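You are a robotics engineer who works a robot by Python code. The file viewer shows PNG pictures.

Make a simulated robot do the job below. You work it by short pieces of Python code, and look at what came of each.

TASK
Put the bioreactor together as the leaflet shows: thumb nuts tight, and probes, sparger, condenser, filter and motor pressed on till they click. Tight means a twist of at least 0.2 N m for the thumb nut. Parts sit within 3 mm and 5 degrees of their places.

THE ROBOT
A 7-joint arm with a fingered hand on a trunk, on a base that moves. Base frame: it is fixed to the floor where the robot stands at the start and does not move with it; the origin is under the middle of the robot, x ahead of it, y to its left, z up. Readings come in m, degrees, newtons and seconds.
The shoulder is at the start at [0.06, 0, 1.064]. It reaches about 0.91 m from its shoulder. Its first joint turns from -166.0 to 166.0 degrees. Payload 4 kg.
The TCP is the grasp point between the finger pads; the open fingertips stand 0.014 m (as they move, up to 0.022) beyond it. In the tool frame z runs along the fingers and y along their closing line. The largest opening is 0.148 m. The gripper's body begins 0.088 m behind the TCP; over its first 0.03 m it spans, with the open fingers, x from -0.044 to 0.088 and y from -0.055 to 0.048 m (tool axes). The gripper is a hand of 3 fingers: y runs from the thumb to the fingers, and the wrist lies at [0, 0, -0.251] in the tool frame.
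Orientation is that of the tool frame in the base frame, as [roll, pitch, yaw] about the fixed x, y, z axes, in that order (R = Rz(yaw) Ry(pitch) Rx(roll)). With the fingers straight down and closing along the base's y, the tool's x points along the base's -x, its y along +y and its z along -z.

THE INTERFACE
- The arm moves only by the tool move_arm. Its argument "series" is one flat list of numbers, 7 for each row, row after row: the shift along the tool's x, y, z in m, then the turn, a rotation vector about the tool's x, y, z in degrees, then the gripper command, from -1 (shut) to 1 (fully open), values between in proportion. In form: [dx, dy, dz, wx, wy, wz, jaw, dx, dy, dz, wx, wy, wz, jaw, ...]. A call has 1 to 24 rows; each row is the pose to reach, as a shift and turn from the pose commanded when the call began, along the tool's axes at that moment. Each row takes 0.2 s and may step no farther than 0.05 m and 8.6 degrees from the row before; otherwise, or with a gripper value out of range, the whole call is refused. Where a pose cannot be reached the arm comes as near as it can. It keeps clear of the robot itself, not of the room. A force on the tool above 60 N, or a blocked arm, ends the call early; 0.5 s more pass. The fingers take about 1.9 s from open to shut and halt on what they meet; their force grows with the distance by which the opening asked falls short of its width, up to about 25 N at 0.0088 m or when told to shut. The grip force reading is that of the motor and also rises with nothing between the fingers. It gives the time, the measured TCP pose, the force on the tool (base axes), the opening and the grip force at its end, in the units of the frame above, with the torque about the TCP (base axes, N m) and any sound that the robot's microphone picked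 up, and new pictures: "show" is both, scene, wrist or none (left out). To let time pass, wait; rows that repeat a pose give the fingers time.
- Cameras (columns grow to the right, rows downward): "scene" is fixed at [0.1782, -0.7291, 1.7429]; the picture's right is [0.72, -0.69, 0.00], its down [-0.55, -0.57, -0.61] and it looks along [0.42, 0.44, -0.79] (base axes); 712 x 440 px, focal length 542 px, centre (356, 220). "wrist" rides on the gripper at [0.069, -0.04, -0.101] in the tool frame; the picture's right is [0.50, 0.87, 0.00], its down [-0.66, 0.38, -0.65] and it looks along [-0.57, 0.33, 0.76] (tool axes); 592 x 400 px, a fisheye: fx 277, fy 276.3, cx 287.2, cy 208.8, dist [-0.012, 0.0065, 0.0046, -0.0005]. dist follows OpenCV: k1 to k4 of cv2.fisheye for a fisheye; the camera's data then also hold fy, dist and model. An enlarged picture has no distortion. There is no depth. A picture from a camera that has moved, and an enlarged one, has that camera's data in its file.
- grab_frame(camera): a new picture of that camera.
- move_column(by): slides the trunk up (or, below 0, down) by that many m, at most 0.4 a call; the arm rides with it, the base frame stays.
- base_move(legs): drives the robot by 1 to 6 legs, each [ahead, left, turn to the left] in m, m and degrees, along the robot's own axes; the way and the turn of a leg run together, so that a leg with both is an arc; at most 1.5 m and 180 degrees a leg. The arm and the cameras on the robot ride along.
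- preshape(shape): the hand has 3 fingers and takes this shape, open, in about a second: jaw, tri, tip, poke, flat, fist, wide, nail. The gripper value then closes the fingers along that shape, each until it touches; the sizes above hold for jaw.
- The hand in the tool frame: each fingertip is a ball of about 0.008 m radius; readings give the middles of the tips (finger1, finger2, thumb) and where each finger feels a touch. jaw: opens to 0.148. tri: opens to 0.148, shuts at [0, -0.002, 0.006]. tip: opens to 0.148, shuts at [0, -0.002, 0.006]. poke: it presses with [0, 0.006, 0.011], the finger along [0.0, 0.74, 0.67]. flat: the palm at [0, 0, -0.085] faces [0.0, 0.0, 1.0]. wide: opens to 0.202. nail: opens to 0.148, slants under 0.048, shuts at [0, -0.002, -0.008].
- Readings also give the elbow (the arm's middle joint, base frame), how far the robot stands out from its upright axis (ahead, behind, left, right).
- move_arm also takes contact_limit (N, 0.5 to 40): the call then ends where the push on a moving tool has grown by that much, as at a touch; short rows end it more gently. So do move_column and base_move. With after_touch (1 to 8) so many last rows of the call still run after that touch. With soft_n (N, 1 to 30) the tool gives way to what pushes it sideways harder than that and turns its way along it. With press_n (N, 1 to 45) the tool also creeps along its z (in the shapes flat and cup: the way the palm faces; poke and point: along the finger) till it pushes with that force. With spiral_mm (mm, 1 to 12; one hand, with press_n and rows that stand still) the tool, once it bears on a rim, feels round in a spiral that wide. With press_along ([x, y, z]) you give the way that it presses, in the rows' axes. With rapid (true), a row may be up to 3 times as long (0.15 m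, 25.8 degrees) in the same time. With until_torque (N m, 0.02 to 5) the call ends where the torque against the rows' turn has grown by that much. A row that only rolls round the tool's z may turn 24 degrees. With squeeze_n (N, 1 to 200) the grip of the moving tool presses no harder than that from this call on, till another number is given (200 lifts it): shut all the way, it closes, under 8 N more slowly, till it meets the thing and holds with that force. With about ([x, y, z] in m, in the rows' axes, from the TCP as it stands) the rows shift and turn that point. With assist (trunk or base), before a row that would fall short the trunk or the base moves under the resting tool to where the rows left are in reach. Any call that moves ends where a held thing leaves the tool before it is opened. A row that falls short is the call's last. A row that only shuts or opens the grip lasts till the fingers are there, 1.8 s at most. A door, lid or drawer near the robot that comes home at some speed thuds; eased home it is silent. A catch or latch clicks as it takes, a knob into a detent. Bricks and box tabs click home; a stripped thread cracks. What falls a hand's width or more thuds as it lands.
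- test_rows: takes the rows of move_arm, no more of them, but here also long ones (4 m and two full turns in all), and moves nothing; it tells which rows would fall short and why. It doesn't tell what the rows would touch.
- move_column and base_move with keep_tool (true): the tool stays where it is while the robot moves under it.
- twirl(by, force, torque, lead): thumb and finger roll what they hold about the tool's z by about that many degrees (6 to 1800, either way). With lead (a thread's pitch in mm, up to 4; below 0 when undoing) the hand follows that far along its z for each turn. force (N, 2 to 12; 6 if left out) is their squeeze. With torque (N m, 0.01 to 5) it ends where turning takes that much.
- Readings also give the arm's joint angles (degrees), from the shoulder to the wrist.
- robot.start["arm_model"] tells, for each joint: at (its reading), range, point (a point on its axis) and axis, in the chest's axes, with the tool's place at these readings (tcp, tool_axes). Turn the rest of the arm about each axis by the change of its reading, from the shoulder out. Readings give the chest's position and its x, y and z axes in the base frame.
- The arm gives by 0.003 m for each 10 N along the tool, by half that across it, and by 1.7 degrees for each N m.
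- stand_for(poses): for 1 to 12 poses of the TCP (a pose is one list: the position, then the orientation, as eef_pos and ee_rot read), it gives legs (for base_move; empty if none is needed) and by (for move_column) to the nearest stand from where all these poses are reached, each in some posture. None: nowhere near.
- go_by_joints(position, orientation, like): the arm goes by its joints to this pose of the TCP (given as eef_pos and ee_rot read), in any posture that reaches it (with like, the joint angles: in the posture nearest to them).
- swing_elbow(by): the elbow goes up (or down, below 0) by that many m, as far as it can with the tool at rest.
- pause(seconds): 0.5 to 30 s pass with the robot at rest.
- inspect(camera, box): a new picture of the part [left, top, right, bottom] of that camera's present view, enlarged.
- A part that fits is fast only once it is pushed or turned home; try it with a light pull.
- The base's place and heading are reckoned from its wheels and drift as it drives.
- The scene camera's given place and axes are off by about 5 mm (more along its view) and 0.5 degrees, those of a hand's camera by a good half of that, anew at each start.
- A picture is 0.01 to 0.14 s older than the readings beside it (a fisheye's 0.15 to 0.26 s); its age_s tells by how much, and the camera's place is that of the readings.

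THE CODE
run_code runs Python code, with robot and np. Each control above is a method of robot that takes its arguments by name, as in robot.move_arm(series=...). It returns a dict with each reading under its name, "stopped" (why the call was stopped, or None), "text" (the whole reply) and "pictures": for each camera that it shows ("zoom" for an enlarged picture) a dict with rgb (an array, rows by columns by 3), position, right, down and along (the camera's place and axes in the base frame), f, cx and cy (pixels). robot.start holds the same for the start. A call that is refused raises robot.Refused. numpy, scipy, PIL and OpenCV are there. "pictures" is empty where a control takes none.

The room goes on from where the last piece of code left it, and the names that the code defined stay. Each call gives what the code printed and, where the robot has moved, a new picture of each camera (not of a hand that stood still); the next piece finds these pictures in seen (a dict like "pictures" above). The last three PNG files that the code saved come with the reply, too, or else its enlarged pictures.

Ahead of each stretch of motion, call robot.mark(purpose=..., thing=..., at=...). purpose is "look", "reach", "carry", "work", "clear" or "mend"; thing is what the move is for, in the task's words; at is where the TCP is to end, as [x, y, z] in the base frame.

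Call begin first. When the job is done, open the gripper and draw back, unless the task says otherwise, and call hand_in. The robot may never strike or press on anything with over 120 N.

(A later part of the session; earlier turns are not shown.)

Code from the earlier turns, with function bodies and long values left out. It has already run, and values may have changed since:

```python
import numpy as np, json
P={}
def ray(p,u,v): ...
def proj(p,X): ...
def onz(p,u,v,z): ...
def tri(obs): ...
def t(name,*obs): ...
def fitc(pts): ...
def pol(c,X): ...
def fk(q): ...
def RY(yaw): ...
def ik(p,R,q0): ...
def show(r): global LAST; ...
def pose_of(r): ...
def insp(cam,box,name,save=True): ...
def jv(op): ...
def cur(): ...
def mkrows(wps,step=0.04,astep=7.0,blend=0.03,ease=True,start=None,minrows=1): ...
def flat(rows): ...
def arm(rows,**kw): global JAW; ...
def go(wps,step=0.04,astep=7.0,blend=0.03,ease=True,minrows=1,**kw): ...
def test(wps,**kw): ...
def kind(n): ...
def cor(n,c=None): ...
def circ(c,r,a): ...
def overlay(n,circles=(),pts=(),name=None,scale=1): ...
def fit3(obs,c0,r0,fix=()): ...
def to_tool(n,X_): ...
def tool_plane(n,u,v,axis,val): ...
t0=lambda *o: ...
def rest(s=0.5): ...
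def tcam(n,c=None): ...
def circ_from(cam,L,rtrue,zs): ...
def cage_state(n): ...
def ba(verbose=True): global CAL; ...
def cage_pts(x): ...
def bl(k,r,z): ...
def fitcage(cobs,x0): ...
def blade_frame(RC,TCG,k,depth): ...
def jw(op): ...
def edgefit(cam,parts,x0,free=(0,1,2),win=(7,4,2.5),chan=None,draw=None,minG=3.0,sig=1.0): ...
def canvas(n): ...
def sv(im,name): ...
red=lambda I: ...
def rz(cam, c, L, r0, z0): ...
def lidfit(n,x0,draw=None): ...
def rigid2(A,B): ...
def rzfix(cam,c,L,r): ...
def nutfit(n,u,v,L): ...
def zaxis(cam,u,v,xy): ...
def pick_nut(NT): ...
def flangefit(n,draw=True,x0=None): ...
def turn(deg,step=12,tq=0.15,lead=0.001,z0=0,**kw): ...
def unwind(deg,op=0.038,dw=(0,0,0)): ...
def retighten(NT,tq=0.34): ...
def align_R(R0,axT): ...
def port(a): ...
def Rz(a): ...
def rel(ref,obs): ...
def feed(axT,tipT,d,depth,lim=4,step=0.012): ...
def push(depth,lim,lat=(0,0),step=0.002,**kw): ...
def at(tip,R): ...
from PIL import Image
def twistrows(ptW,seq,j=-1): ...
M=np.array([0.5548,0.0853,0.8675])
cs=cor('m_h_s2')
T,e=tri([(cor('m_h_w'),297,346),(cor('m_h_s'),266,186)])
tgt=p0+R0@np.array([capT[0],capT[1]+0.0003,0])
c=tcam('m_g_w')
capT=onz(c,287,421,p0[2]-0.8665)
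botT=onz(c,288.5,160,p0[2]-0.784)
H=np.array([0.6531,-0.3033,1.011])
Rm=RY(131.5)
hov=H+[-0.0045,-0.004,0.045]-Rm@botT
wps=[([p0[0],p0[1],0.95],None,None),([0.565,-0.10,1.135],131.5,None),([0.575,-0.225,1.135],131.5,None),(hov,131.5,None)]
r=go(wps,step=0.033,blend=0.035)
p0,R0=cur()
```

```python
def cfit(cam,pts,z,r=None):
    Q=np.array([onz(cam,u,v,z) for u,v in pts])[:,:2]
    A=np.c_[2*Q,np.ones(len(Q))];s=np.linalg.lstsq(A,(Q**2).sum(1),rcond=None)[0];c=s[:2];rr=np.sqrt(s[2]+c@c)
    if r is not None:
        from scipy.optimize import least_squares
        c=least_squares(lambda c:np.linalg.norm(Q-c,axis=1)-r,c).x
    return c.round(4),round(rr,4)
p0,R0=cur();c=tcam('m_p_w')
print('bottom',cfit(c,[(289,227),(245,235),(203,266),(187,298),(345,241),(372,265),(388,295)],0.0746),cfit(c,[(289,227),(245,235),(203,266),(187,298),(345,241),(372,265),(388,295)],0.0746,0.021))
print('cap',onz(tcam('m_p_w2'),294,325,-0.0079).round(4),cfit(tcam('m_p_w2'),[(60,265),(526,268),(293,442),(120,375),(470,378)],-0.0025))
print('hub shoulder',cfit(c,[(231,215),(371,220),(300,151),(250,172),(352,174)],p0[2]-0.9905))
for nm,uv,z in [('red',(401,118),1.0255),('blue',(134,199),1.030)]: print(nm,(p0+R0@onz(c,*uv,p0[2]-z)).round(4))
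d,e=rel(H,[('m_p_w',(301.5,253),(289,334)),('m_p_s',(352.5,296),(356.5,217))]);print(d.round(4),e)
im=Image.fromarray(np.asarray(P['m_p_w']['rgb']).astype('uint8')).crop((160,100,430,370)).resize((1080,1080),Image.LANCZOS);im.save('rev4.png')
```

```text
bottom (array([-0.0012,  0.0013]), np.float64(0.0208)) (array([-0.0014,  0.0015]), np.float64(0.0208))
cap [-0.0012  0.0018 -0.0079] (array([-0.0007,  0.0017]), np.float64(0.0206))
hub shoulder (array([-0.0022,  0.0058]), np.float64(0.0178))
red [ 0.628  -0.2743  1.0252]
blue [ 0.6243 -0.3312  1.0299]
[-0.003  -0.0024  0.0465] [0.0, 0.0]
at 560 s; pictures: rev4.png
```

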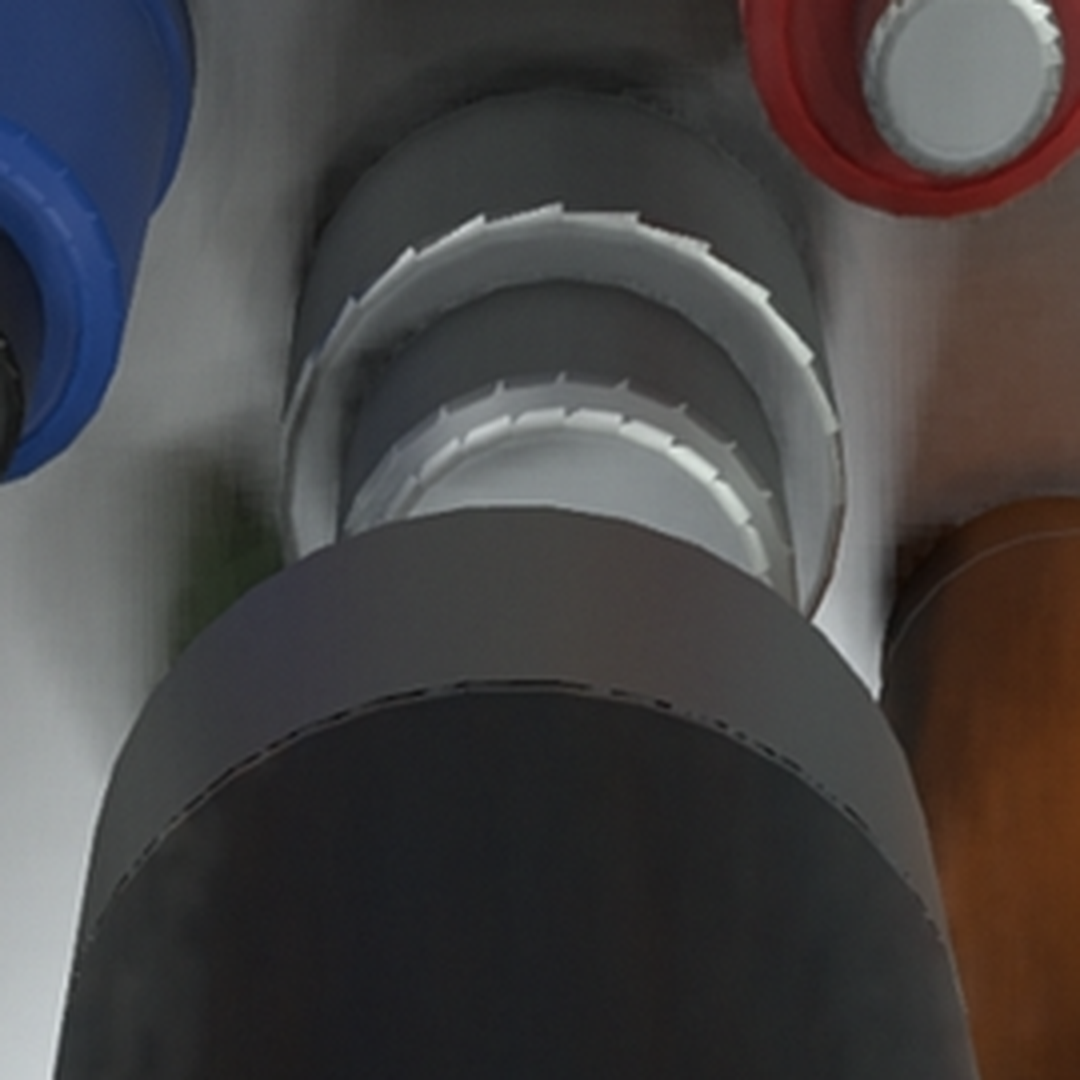

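```python
botT=np.array([-0.0013,0.0014,0.0746]);axT=botT-np.array([-0.001,0.0017,-0.0079]);axT/=np.linalg.norm(axT)
r=feed(axT,botT,[-0.003,-0.0021],0.055,lim=4,step=0.008)
insp('wrist',[215,80,365,230],'m_f_w')
insp('scene',[345,140,420,230],'m_f_s')
```

```text
{'time_s': 563.0, 'eef_pos': [0.6486, -0.3033, 1.077], 'ee_rot': [179.8, -0.3, 131.3], 'wrist_force': [0.9, 0.0, -3.8], 'moment': [-0.08, -0.06, 0.02], 'opening': 0.036, 'grip_force': 24.9} stopped: None
fingertips: [[0.0201, 0.0121, 0.0051], [-0.0236, 0.0147, 0.0057], [0.0001, -0.024, 0.005]] | touch: [[0.0157, 0.0109, 0.005], [-0.02, 0.0127, 0.0062], [0.0002, -0.0189, 0.0053]]
at 563 s; pictures: scene, wrist, m_f_w.png, m_f_s.png
```

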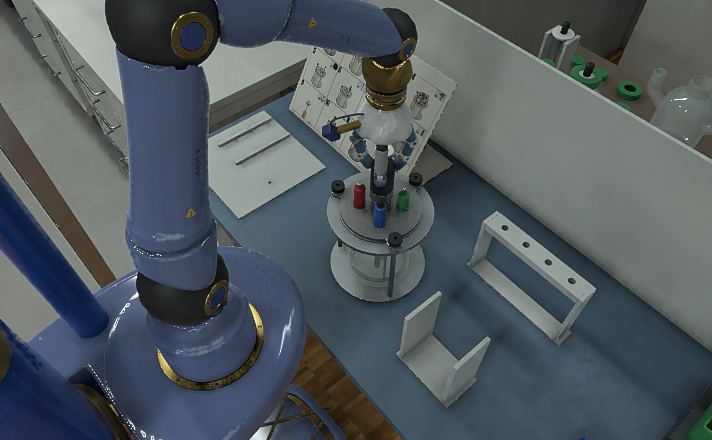

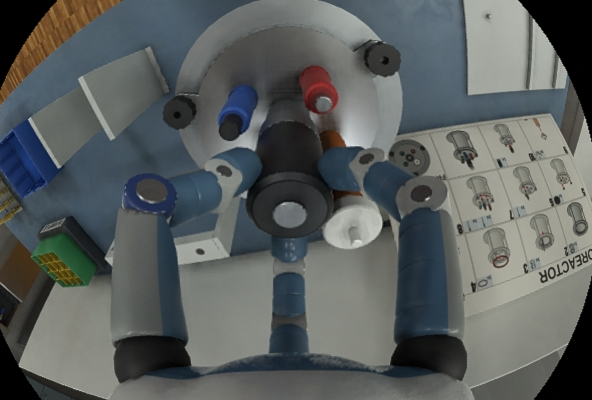

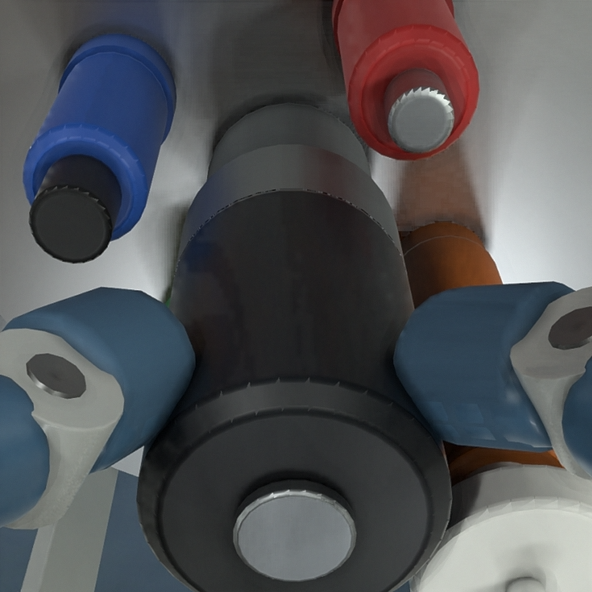

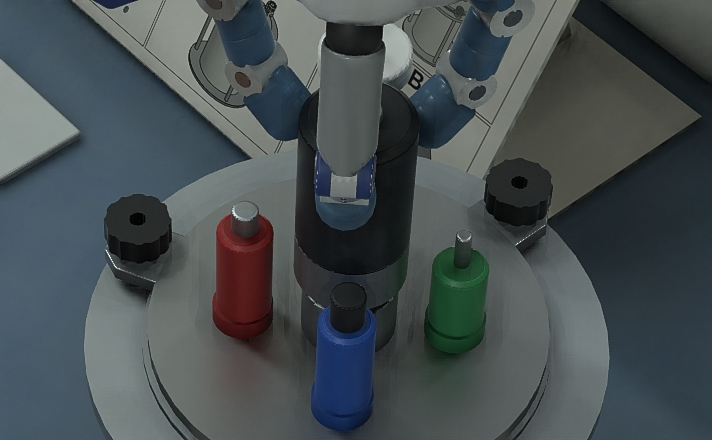

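```python
robot.mark(purpose='work',thing='motor',at=[H[0],H[1],1.067])
r=push(0.024,28,lat=(0.0003,0.0))
insp('wrist',[215,80,365,230],'m_l_w')
insp('scene',[345,140,420,230],'m_l_s')
```

```text
{'time_s': 565.9, 'eef_pos': [0.6502, -0.303, 1.0674], 'ee_rot': [179.9, -0.3, 131.3], 'wrist_force': [-0.6, 0.5, 0.5], 'moment': [-0.04, -0.08, -0.01], 'opening': 0.0386, 'grip_force': 25.1} stopped: stopped in row 12: the force on the tool changed by as much as was asked; the commanded pose now lies on the row's line, as far along as the tool got
fingertips: [[0.0212, 0.012, 0.0052], [-0.0241, 0.0137, 0.0049], [0.0004, -0.0246, 0.0039]] | touch: [[0.0171, 0.0101, 0.0046], [-0.0202, 0.012, 0.0045], [0.0006, -0.0191, 0.0037]] | heard: snap | stopped in row 12: the force on the tool changed by as much as was asked; the commanded pose now lies on the row's line, as far along as the tool got
at 566 s; pictures: scene, wrist, m_l_w.png, m_l_s.png
```

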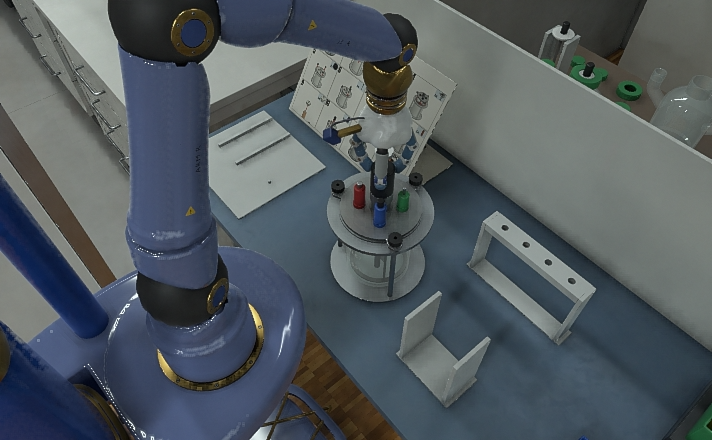

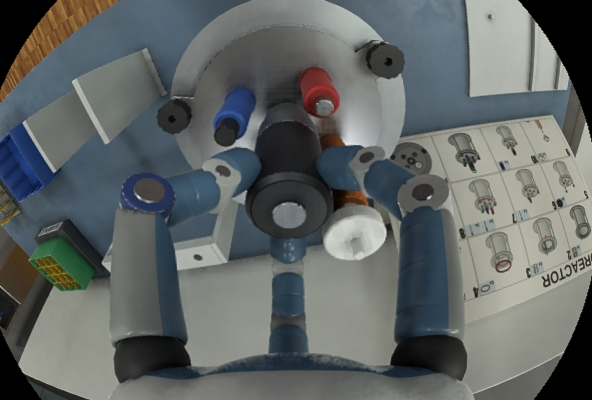

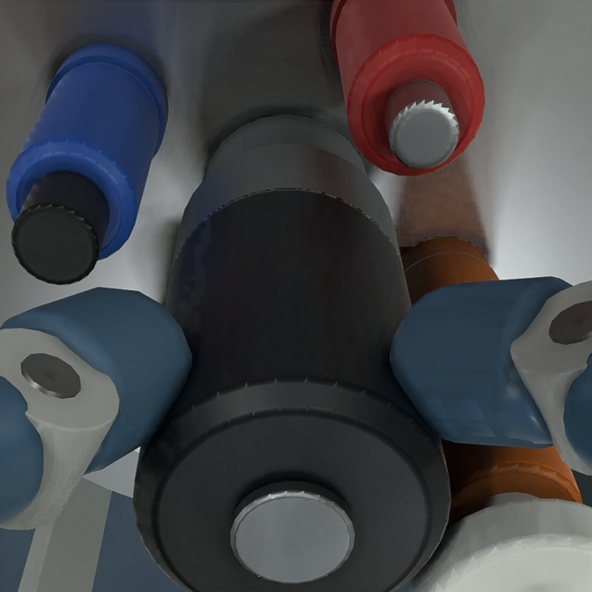

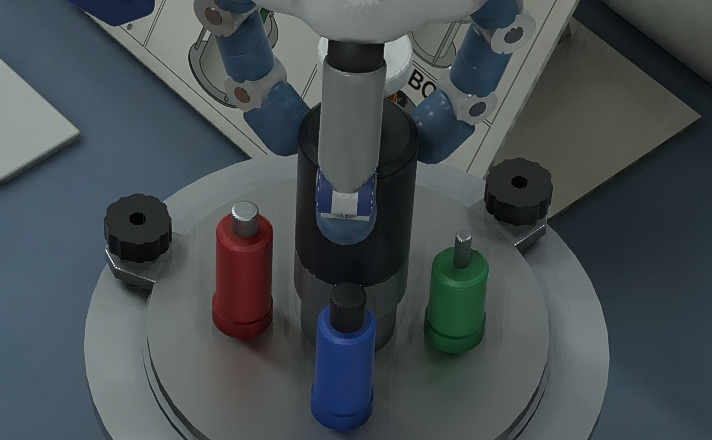

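```python
p0,R0=cur()
rows=[list(R0.T@np.array([0,0,z]))+[0,0,0,-1] for z in (0.002,0.0036,0.0036,0.0036)]
r=arm(rows)
insp('scene',[345,140,420,230],'m_m_s')
insp('wrist',[300,170,400,270],'m_m_w')
```

```text
{'time_s': 566.7, 'eef_pos': [0.6501, -0.3032, 1.0678], 'ee_rot': [179.9, -0.4, 131.3], 'wrist_force': [0.0, 3.9, -6.0], 'moment': [0.0, -0.03, -0.04], 'opening': 0.0388, 'grip_force': 25.1} stopped: None
mean force: [-0.34, 3.51, -7.24] | fingertips: [[0.0212, 0.012, 0.0052], [-0.0241, 0.0137, 0.0049], [0.0004, -0.0246, 0.0039]] | touch: [[0.0169, 0.01, 0.0045], [-0.02, 0.0129, 0.0053], [0.0001, -0.0185, 0.0041]]
at 567 s; pictures: scene, wrist, m_m_s.png, m_m_w.png
```

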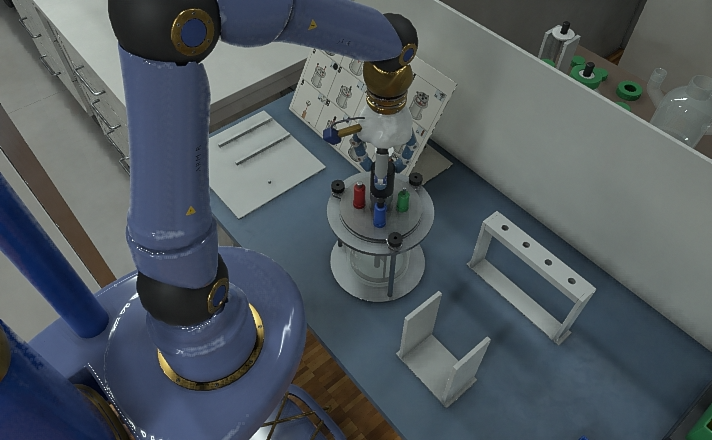

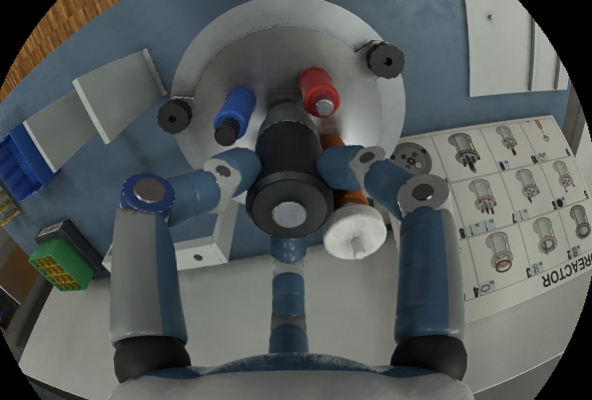

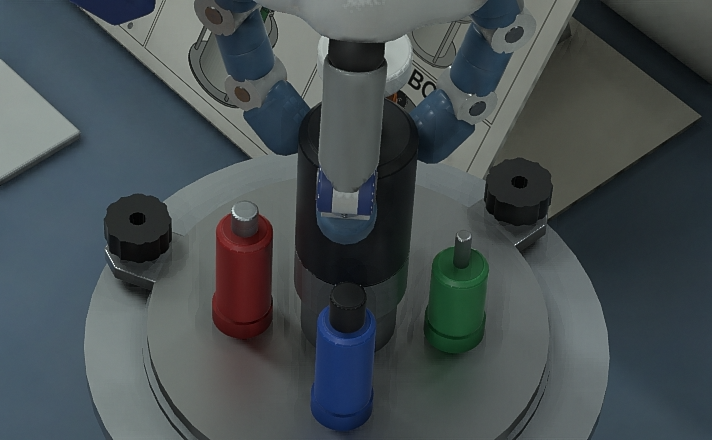

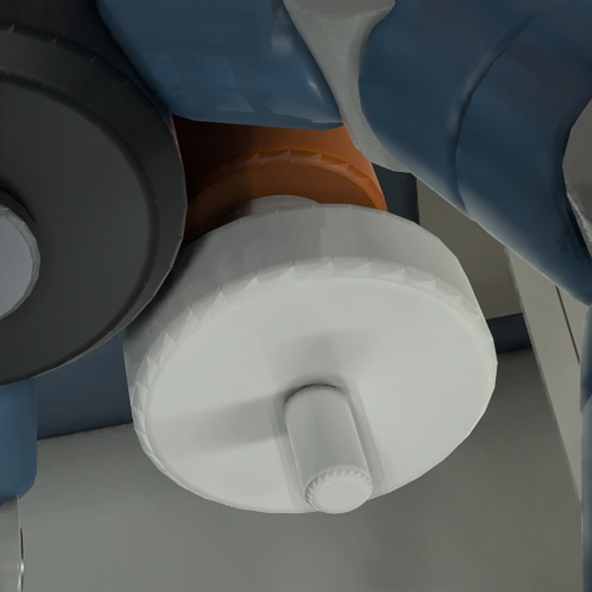

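```python
cs=cor('f_m_s');ax=np.array([0.6834,-0.2766]);u=np.array(cs['position'][:2])-ax;u/=np.linalg.norm(u)
print('nip top',zaxis(cs,353,163,ax),'nip base',zaxis(cs,351.5,197,ax))
print('disc lower near edge',zaxis(cs,350,284,ax+u*0.017),'cond top near edge (outer)',zaxis(cs,345,317,ax+u*0.0122))
for rc in (0.007,0.008,0.009): print('collar r',rc,zaxis(cs,347,294,ax+u*rc))
im=Image.fromarray(np.asarray(P['f_m_s']['rgb']).astype('uint8')).crop((270,220,440,350)).resize((1020,780),Image.LANCZOS);im=im.point(lambda v:min(255,int(v*1.7)));im.save('rev5.png')
im=Image.fromarray(np.asarray(P['m_h_s2']['rgb']).astype('uint8')).crop((295,25,415,155)).resize((840,910),Image.LANCZOS);im=im.point(lambda v:min(255,int(v*1.5)));im.save('rev6.png')
c=cor('m_m_w');T,e=tri([(c,339,492),(cs,353,163)]);print('nipple top tri',T.round(4),e)
w=np.array(c['position'][:2])-T[:2];w/=np.linalg.norm(w)
print('wrist: cond top edge',zaxis(c,285,150,T[:2]+w*0.0122),'disc lower edge',zaxis(c,305,204,T[:2]+w*0.017),[zaxis(c,283,196,T[:2]+w*rc) for rc in (0.007,0.008,0.009)])
```

```text
nip top (np.float64(1.0832), 0.6) nip base (np.float64(1.073), 0.5)
disc lower near edge (np.float64(1.0635), 0.3) cond top near edge (outer) (np.float64(1.0481), 0.3)
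collar r 0.007 (np.float64(1.05), 0.2)
collar r 0.008 (np.float64(1.0511), 0.2)
collar r 0.009 (np.float64(1.0521), 0.2)
nipple top tri [ 0.6829 -0.2763  1.084 ] [0.5, 0.5]
wrist: cond top edge (np.float64(1.0514), 4.0) disc lower edge (np.float64(1.0656), 4.0) [(np.float64(1.052), 2.6), (np.float64(1.0532), 2.6), (np.float64(1.0543), 2.6)]
at 567 s; pictures: rev5.png, rev6.png
```

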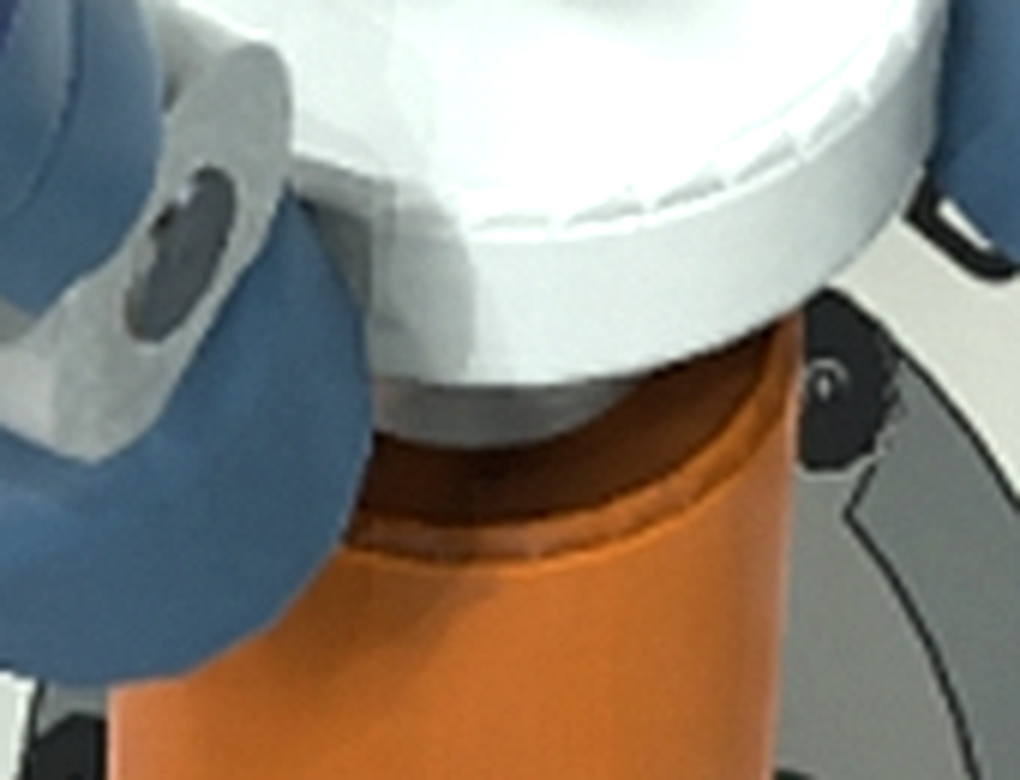

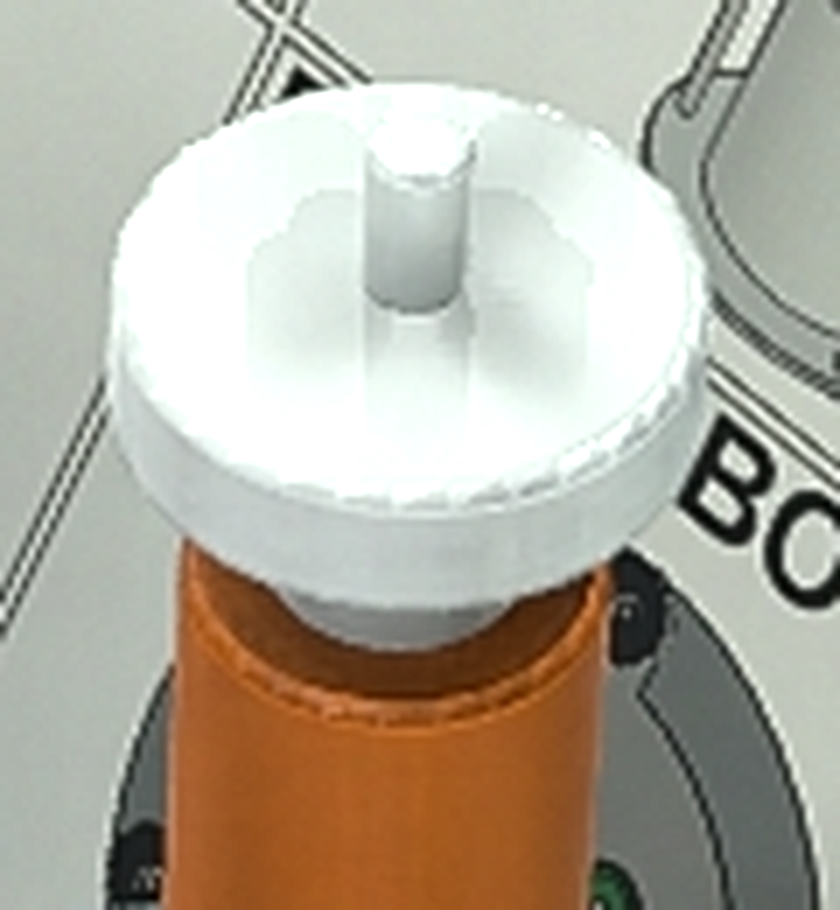

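```python
p0,R0=cur()
robot.mark(purpose='clear',thing='motor',at=[0.56,-0.08,1.20])
r=arm([[0,0,0.0015,0,0,0,jv(0.056)]]*3)
p0,R0=cur()
wps=[([p0[0],p0[1],1.165],None,None),([0.58,-0.08,1.20],None,1.0)]
test(wps,blend=0.03)
r=go(wps,blend=0.03)
rest()
insp('scene',[315,125,450,310],'z_all')
insp('scene',[335,135,430,250],'z_top')
insp('wrist',[0,120,260,380],'z_w')
```

```text
{'time_s': 567.8, 'eef_pos': [0.6501, -0.3043, 1.0686], 'ee_rot': [179.9, -0.4, 131.3], 'wrist_force': [-0.7, -0.6, 0.0], 'moment': [0.02, 0.0, 0.02], 'opening': 0.0529, 'grip_force': 0.1} stopped: None
mean force: [0.28, 0.86, 0.57] | fingertips: [[0.0287, 0.0171, 0.0056], [-0.0316, 0.0175, 0.0061], [-0.0005, -0.0325, 0.0057]]
10 every row is in reach
fingertips at the last pose, as now bent (base frame): [[0.571, -0.047, 1.194], [0.613, -0.092, 1.194], [0.554, -0.102, 1.194]]
{'time_s': 570.3, 'eef_pos': [0.5787, -0.0794, 1.1994], 'ee_rot': [180.0, -0.4, 131.3], 'wrist_force': [0.8, -0.4, 0.2], 'moment': [0.0, -0.01, 0.0], 'opening': 0.124, 'grip_force': 0.0} stopped: None
fingertips: [[0.0636, 0.0366, 0.0062], [-0.0653, 0.0367, 0.0077], [0.0, -0.0742, 0.006]]
{'time_s': 570.8, 'eef_pos': [0.5785, -0.0798, 1.1997], 'ee_rot': [179.9, -0.4, 131.3], 'wrist_force': [-0.2, 0.1, -0.9], 'moment': [0.03, -0.01, -0.04], 'opening': 0.1477, 'grip_force': 0.0} stopped: None
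['fingertips: [[0.0711, 0.0417, 0.0061], [-0.0711, 0.0411, 0.0069], [-0.0003, -0.081, 0.0053]]']
at 571 s; pictures: scene, wrist, z_all.png, z_top.png, z_w.png
```

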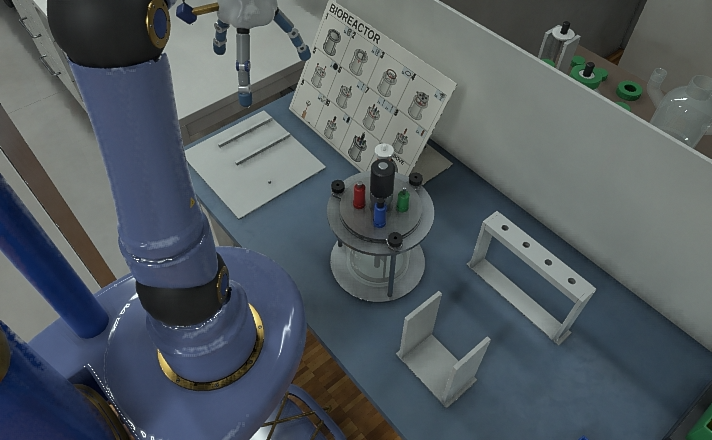

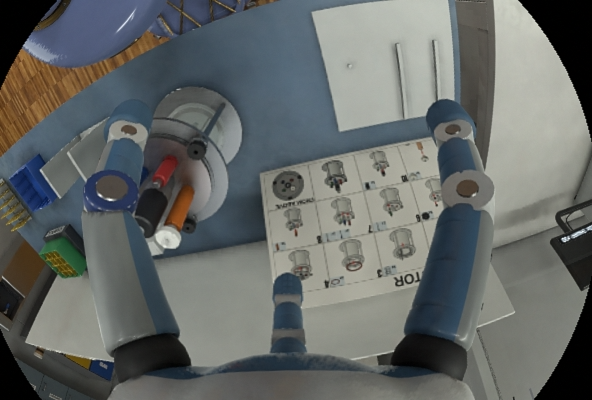

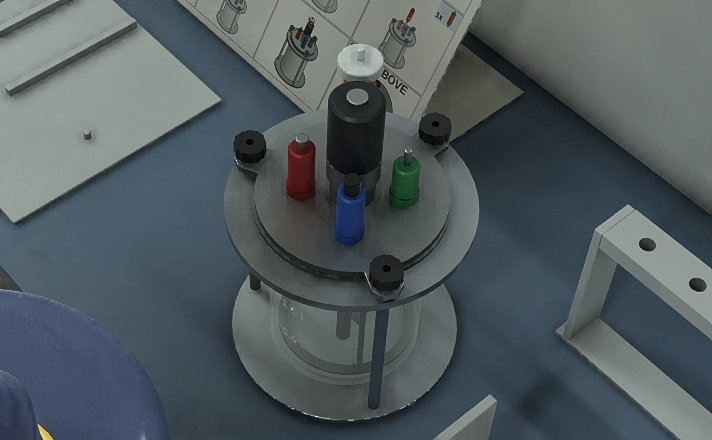

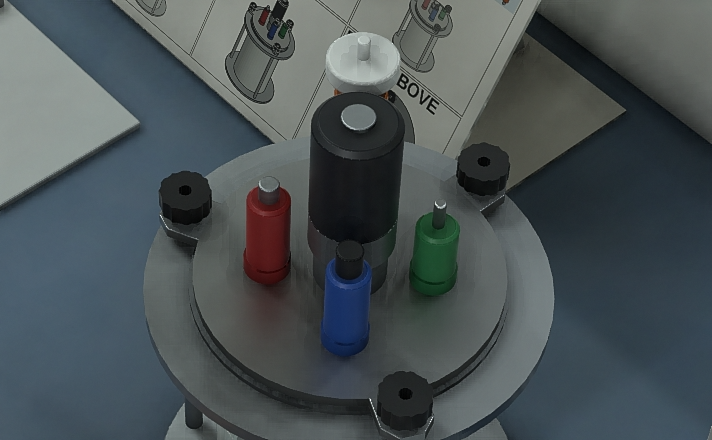

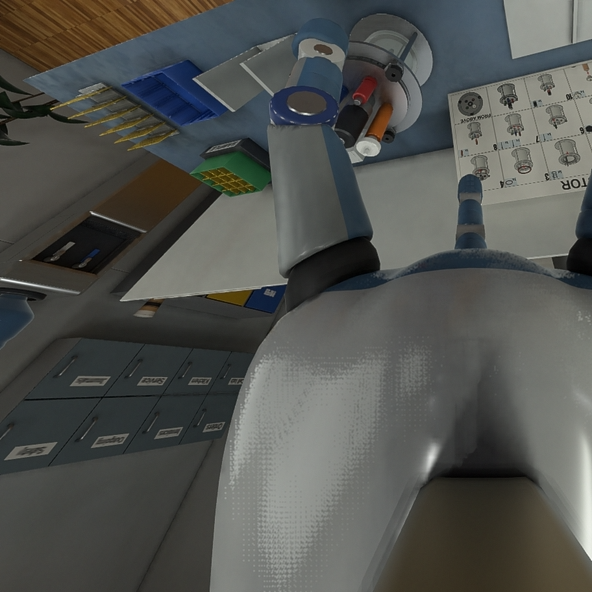

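```python
cs=cor('z_top')
for nm,uv,xy,exp in [('filter',(363.5,40),(0.6834,-0.2766),1.0835),('red',(268.5,185),(0.6262,-0.2733),1.0255),('blue',(350,250),(0.6231,-0.330),1.030),('green',(440,205),(0.6796,-0.3333),1.020),('motor cap',(358.5,117),(0.6531,-0.3033),0.9925+0.0835)]: print(nm,zaxis(cs,*uv,xy),exp)
insp('wrist',[115,80,265,260],'z_w2')
insp('wrist',[255,140,455,300],'z_w3')
insp('scene',[335,225,425,300],'z_low')
```

```text
filter (np.float64(1.083), 0.9) 1.0835
red (np.float64(1.0261), 0.5) 1.0255
blue (np.float64(1.0313), 0.2) 1.03
green (np.float64(1.0205), 0.3) 1.02
motor cap (np.float64(1.0751), 0.2) 1.076
at 571 s; pictures: z_w2.png, z_w3.png, z_low.png
```

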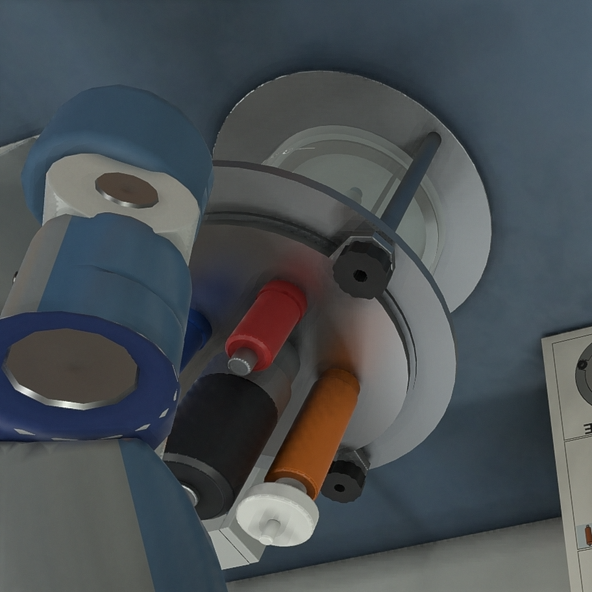

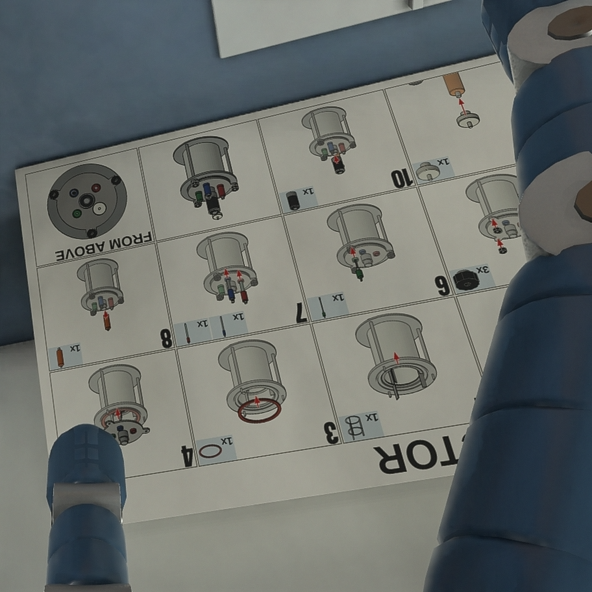

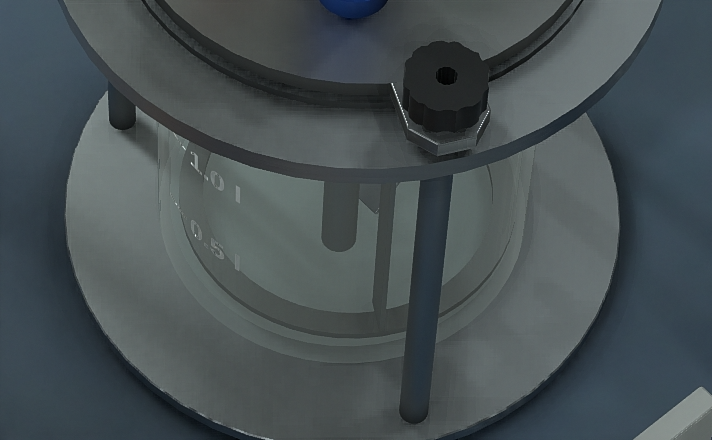

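Request:
hand_in()

```text
Handed in.
```

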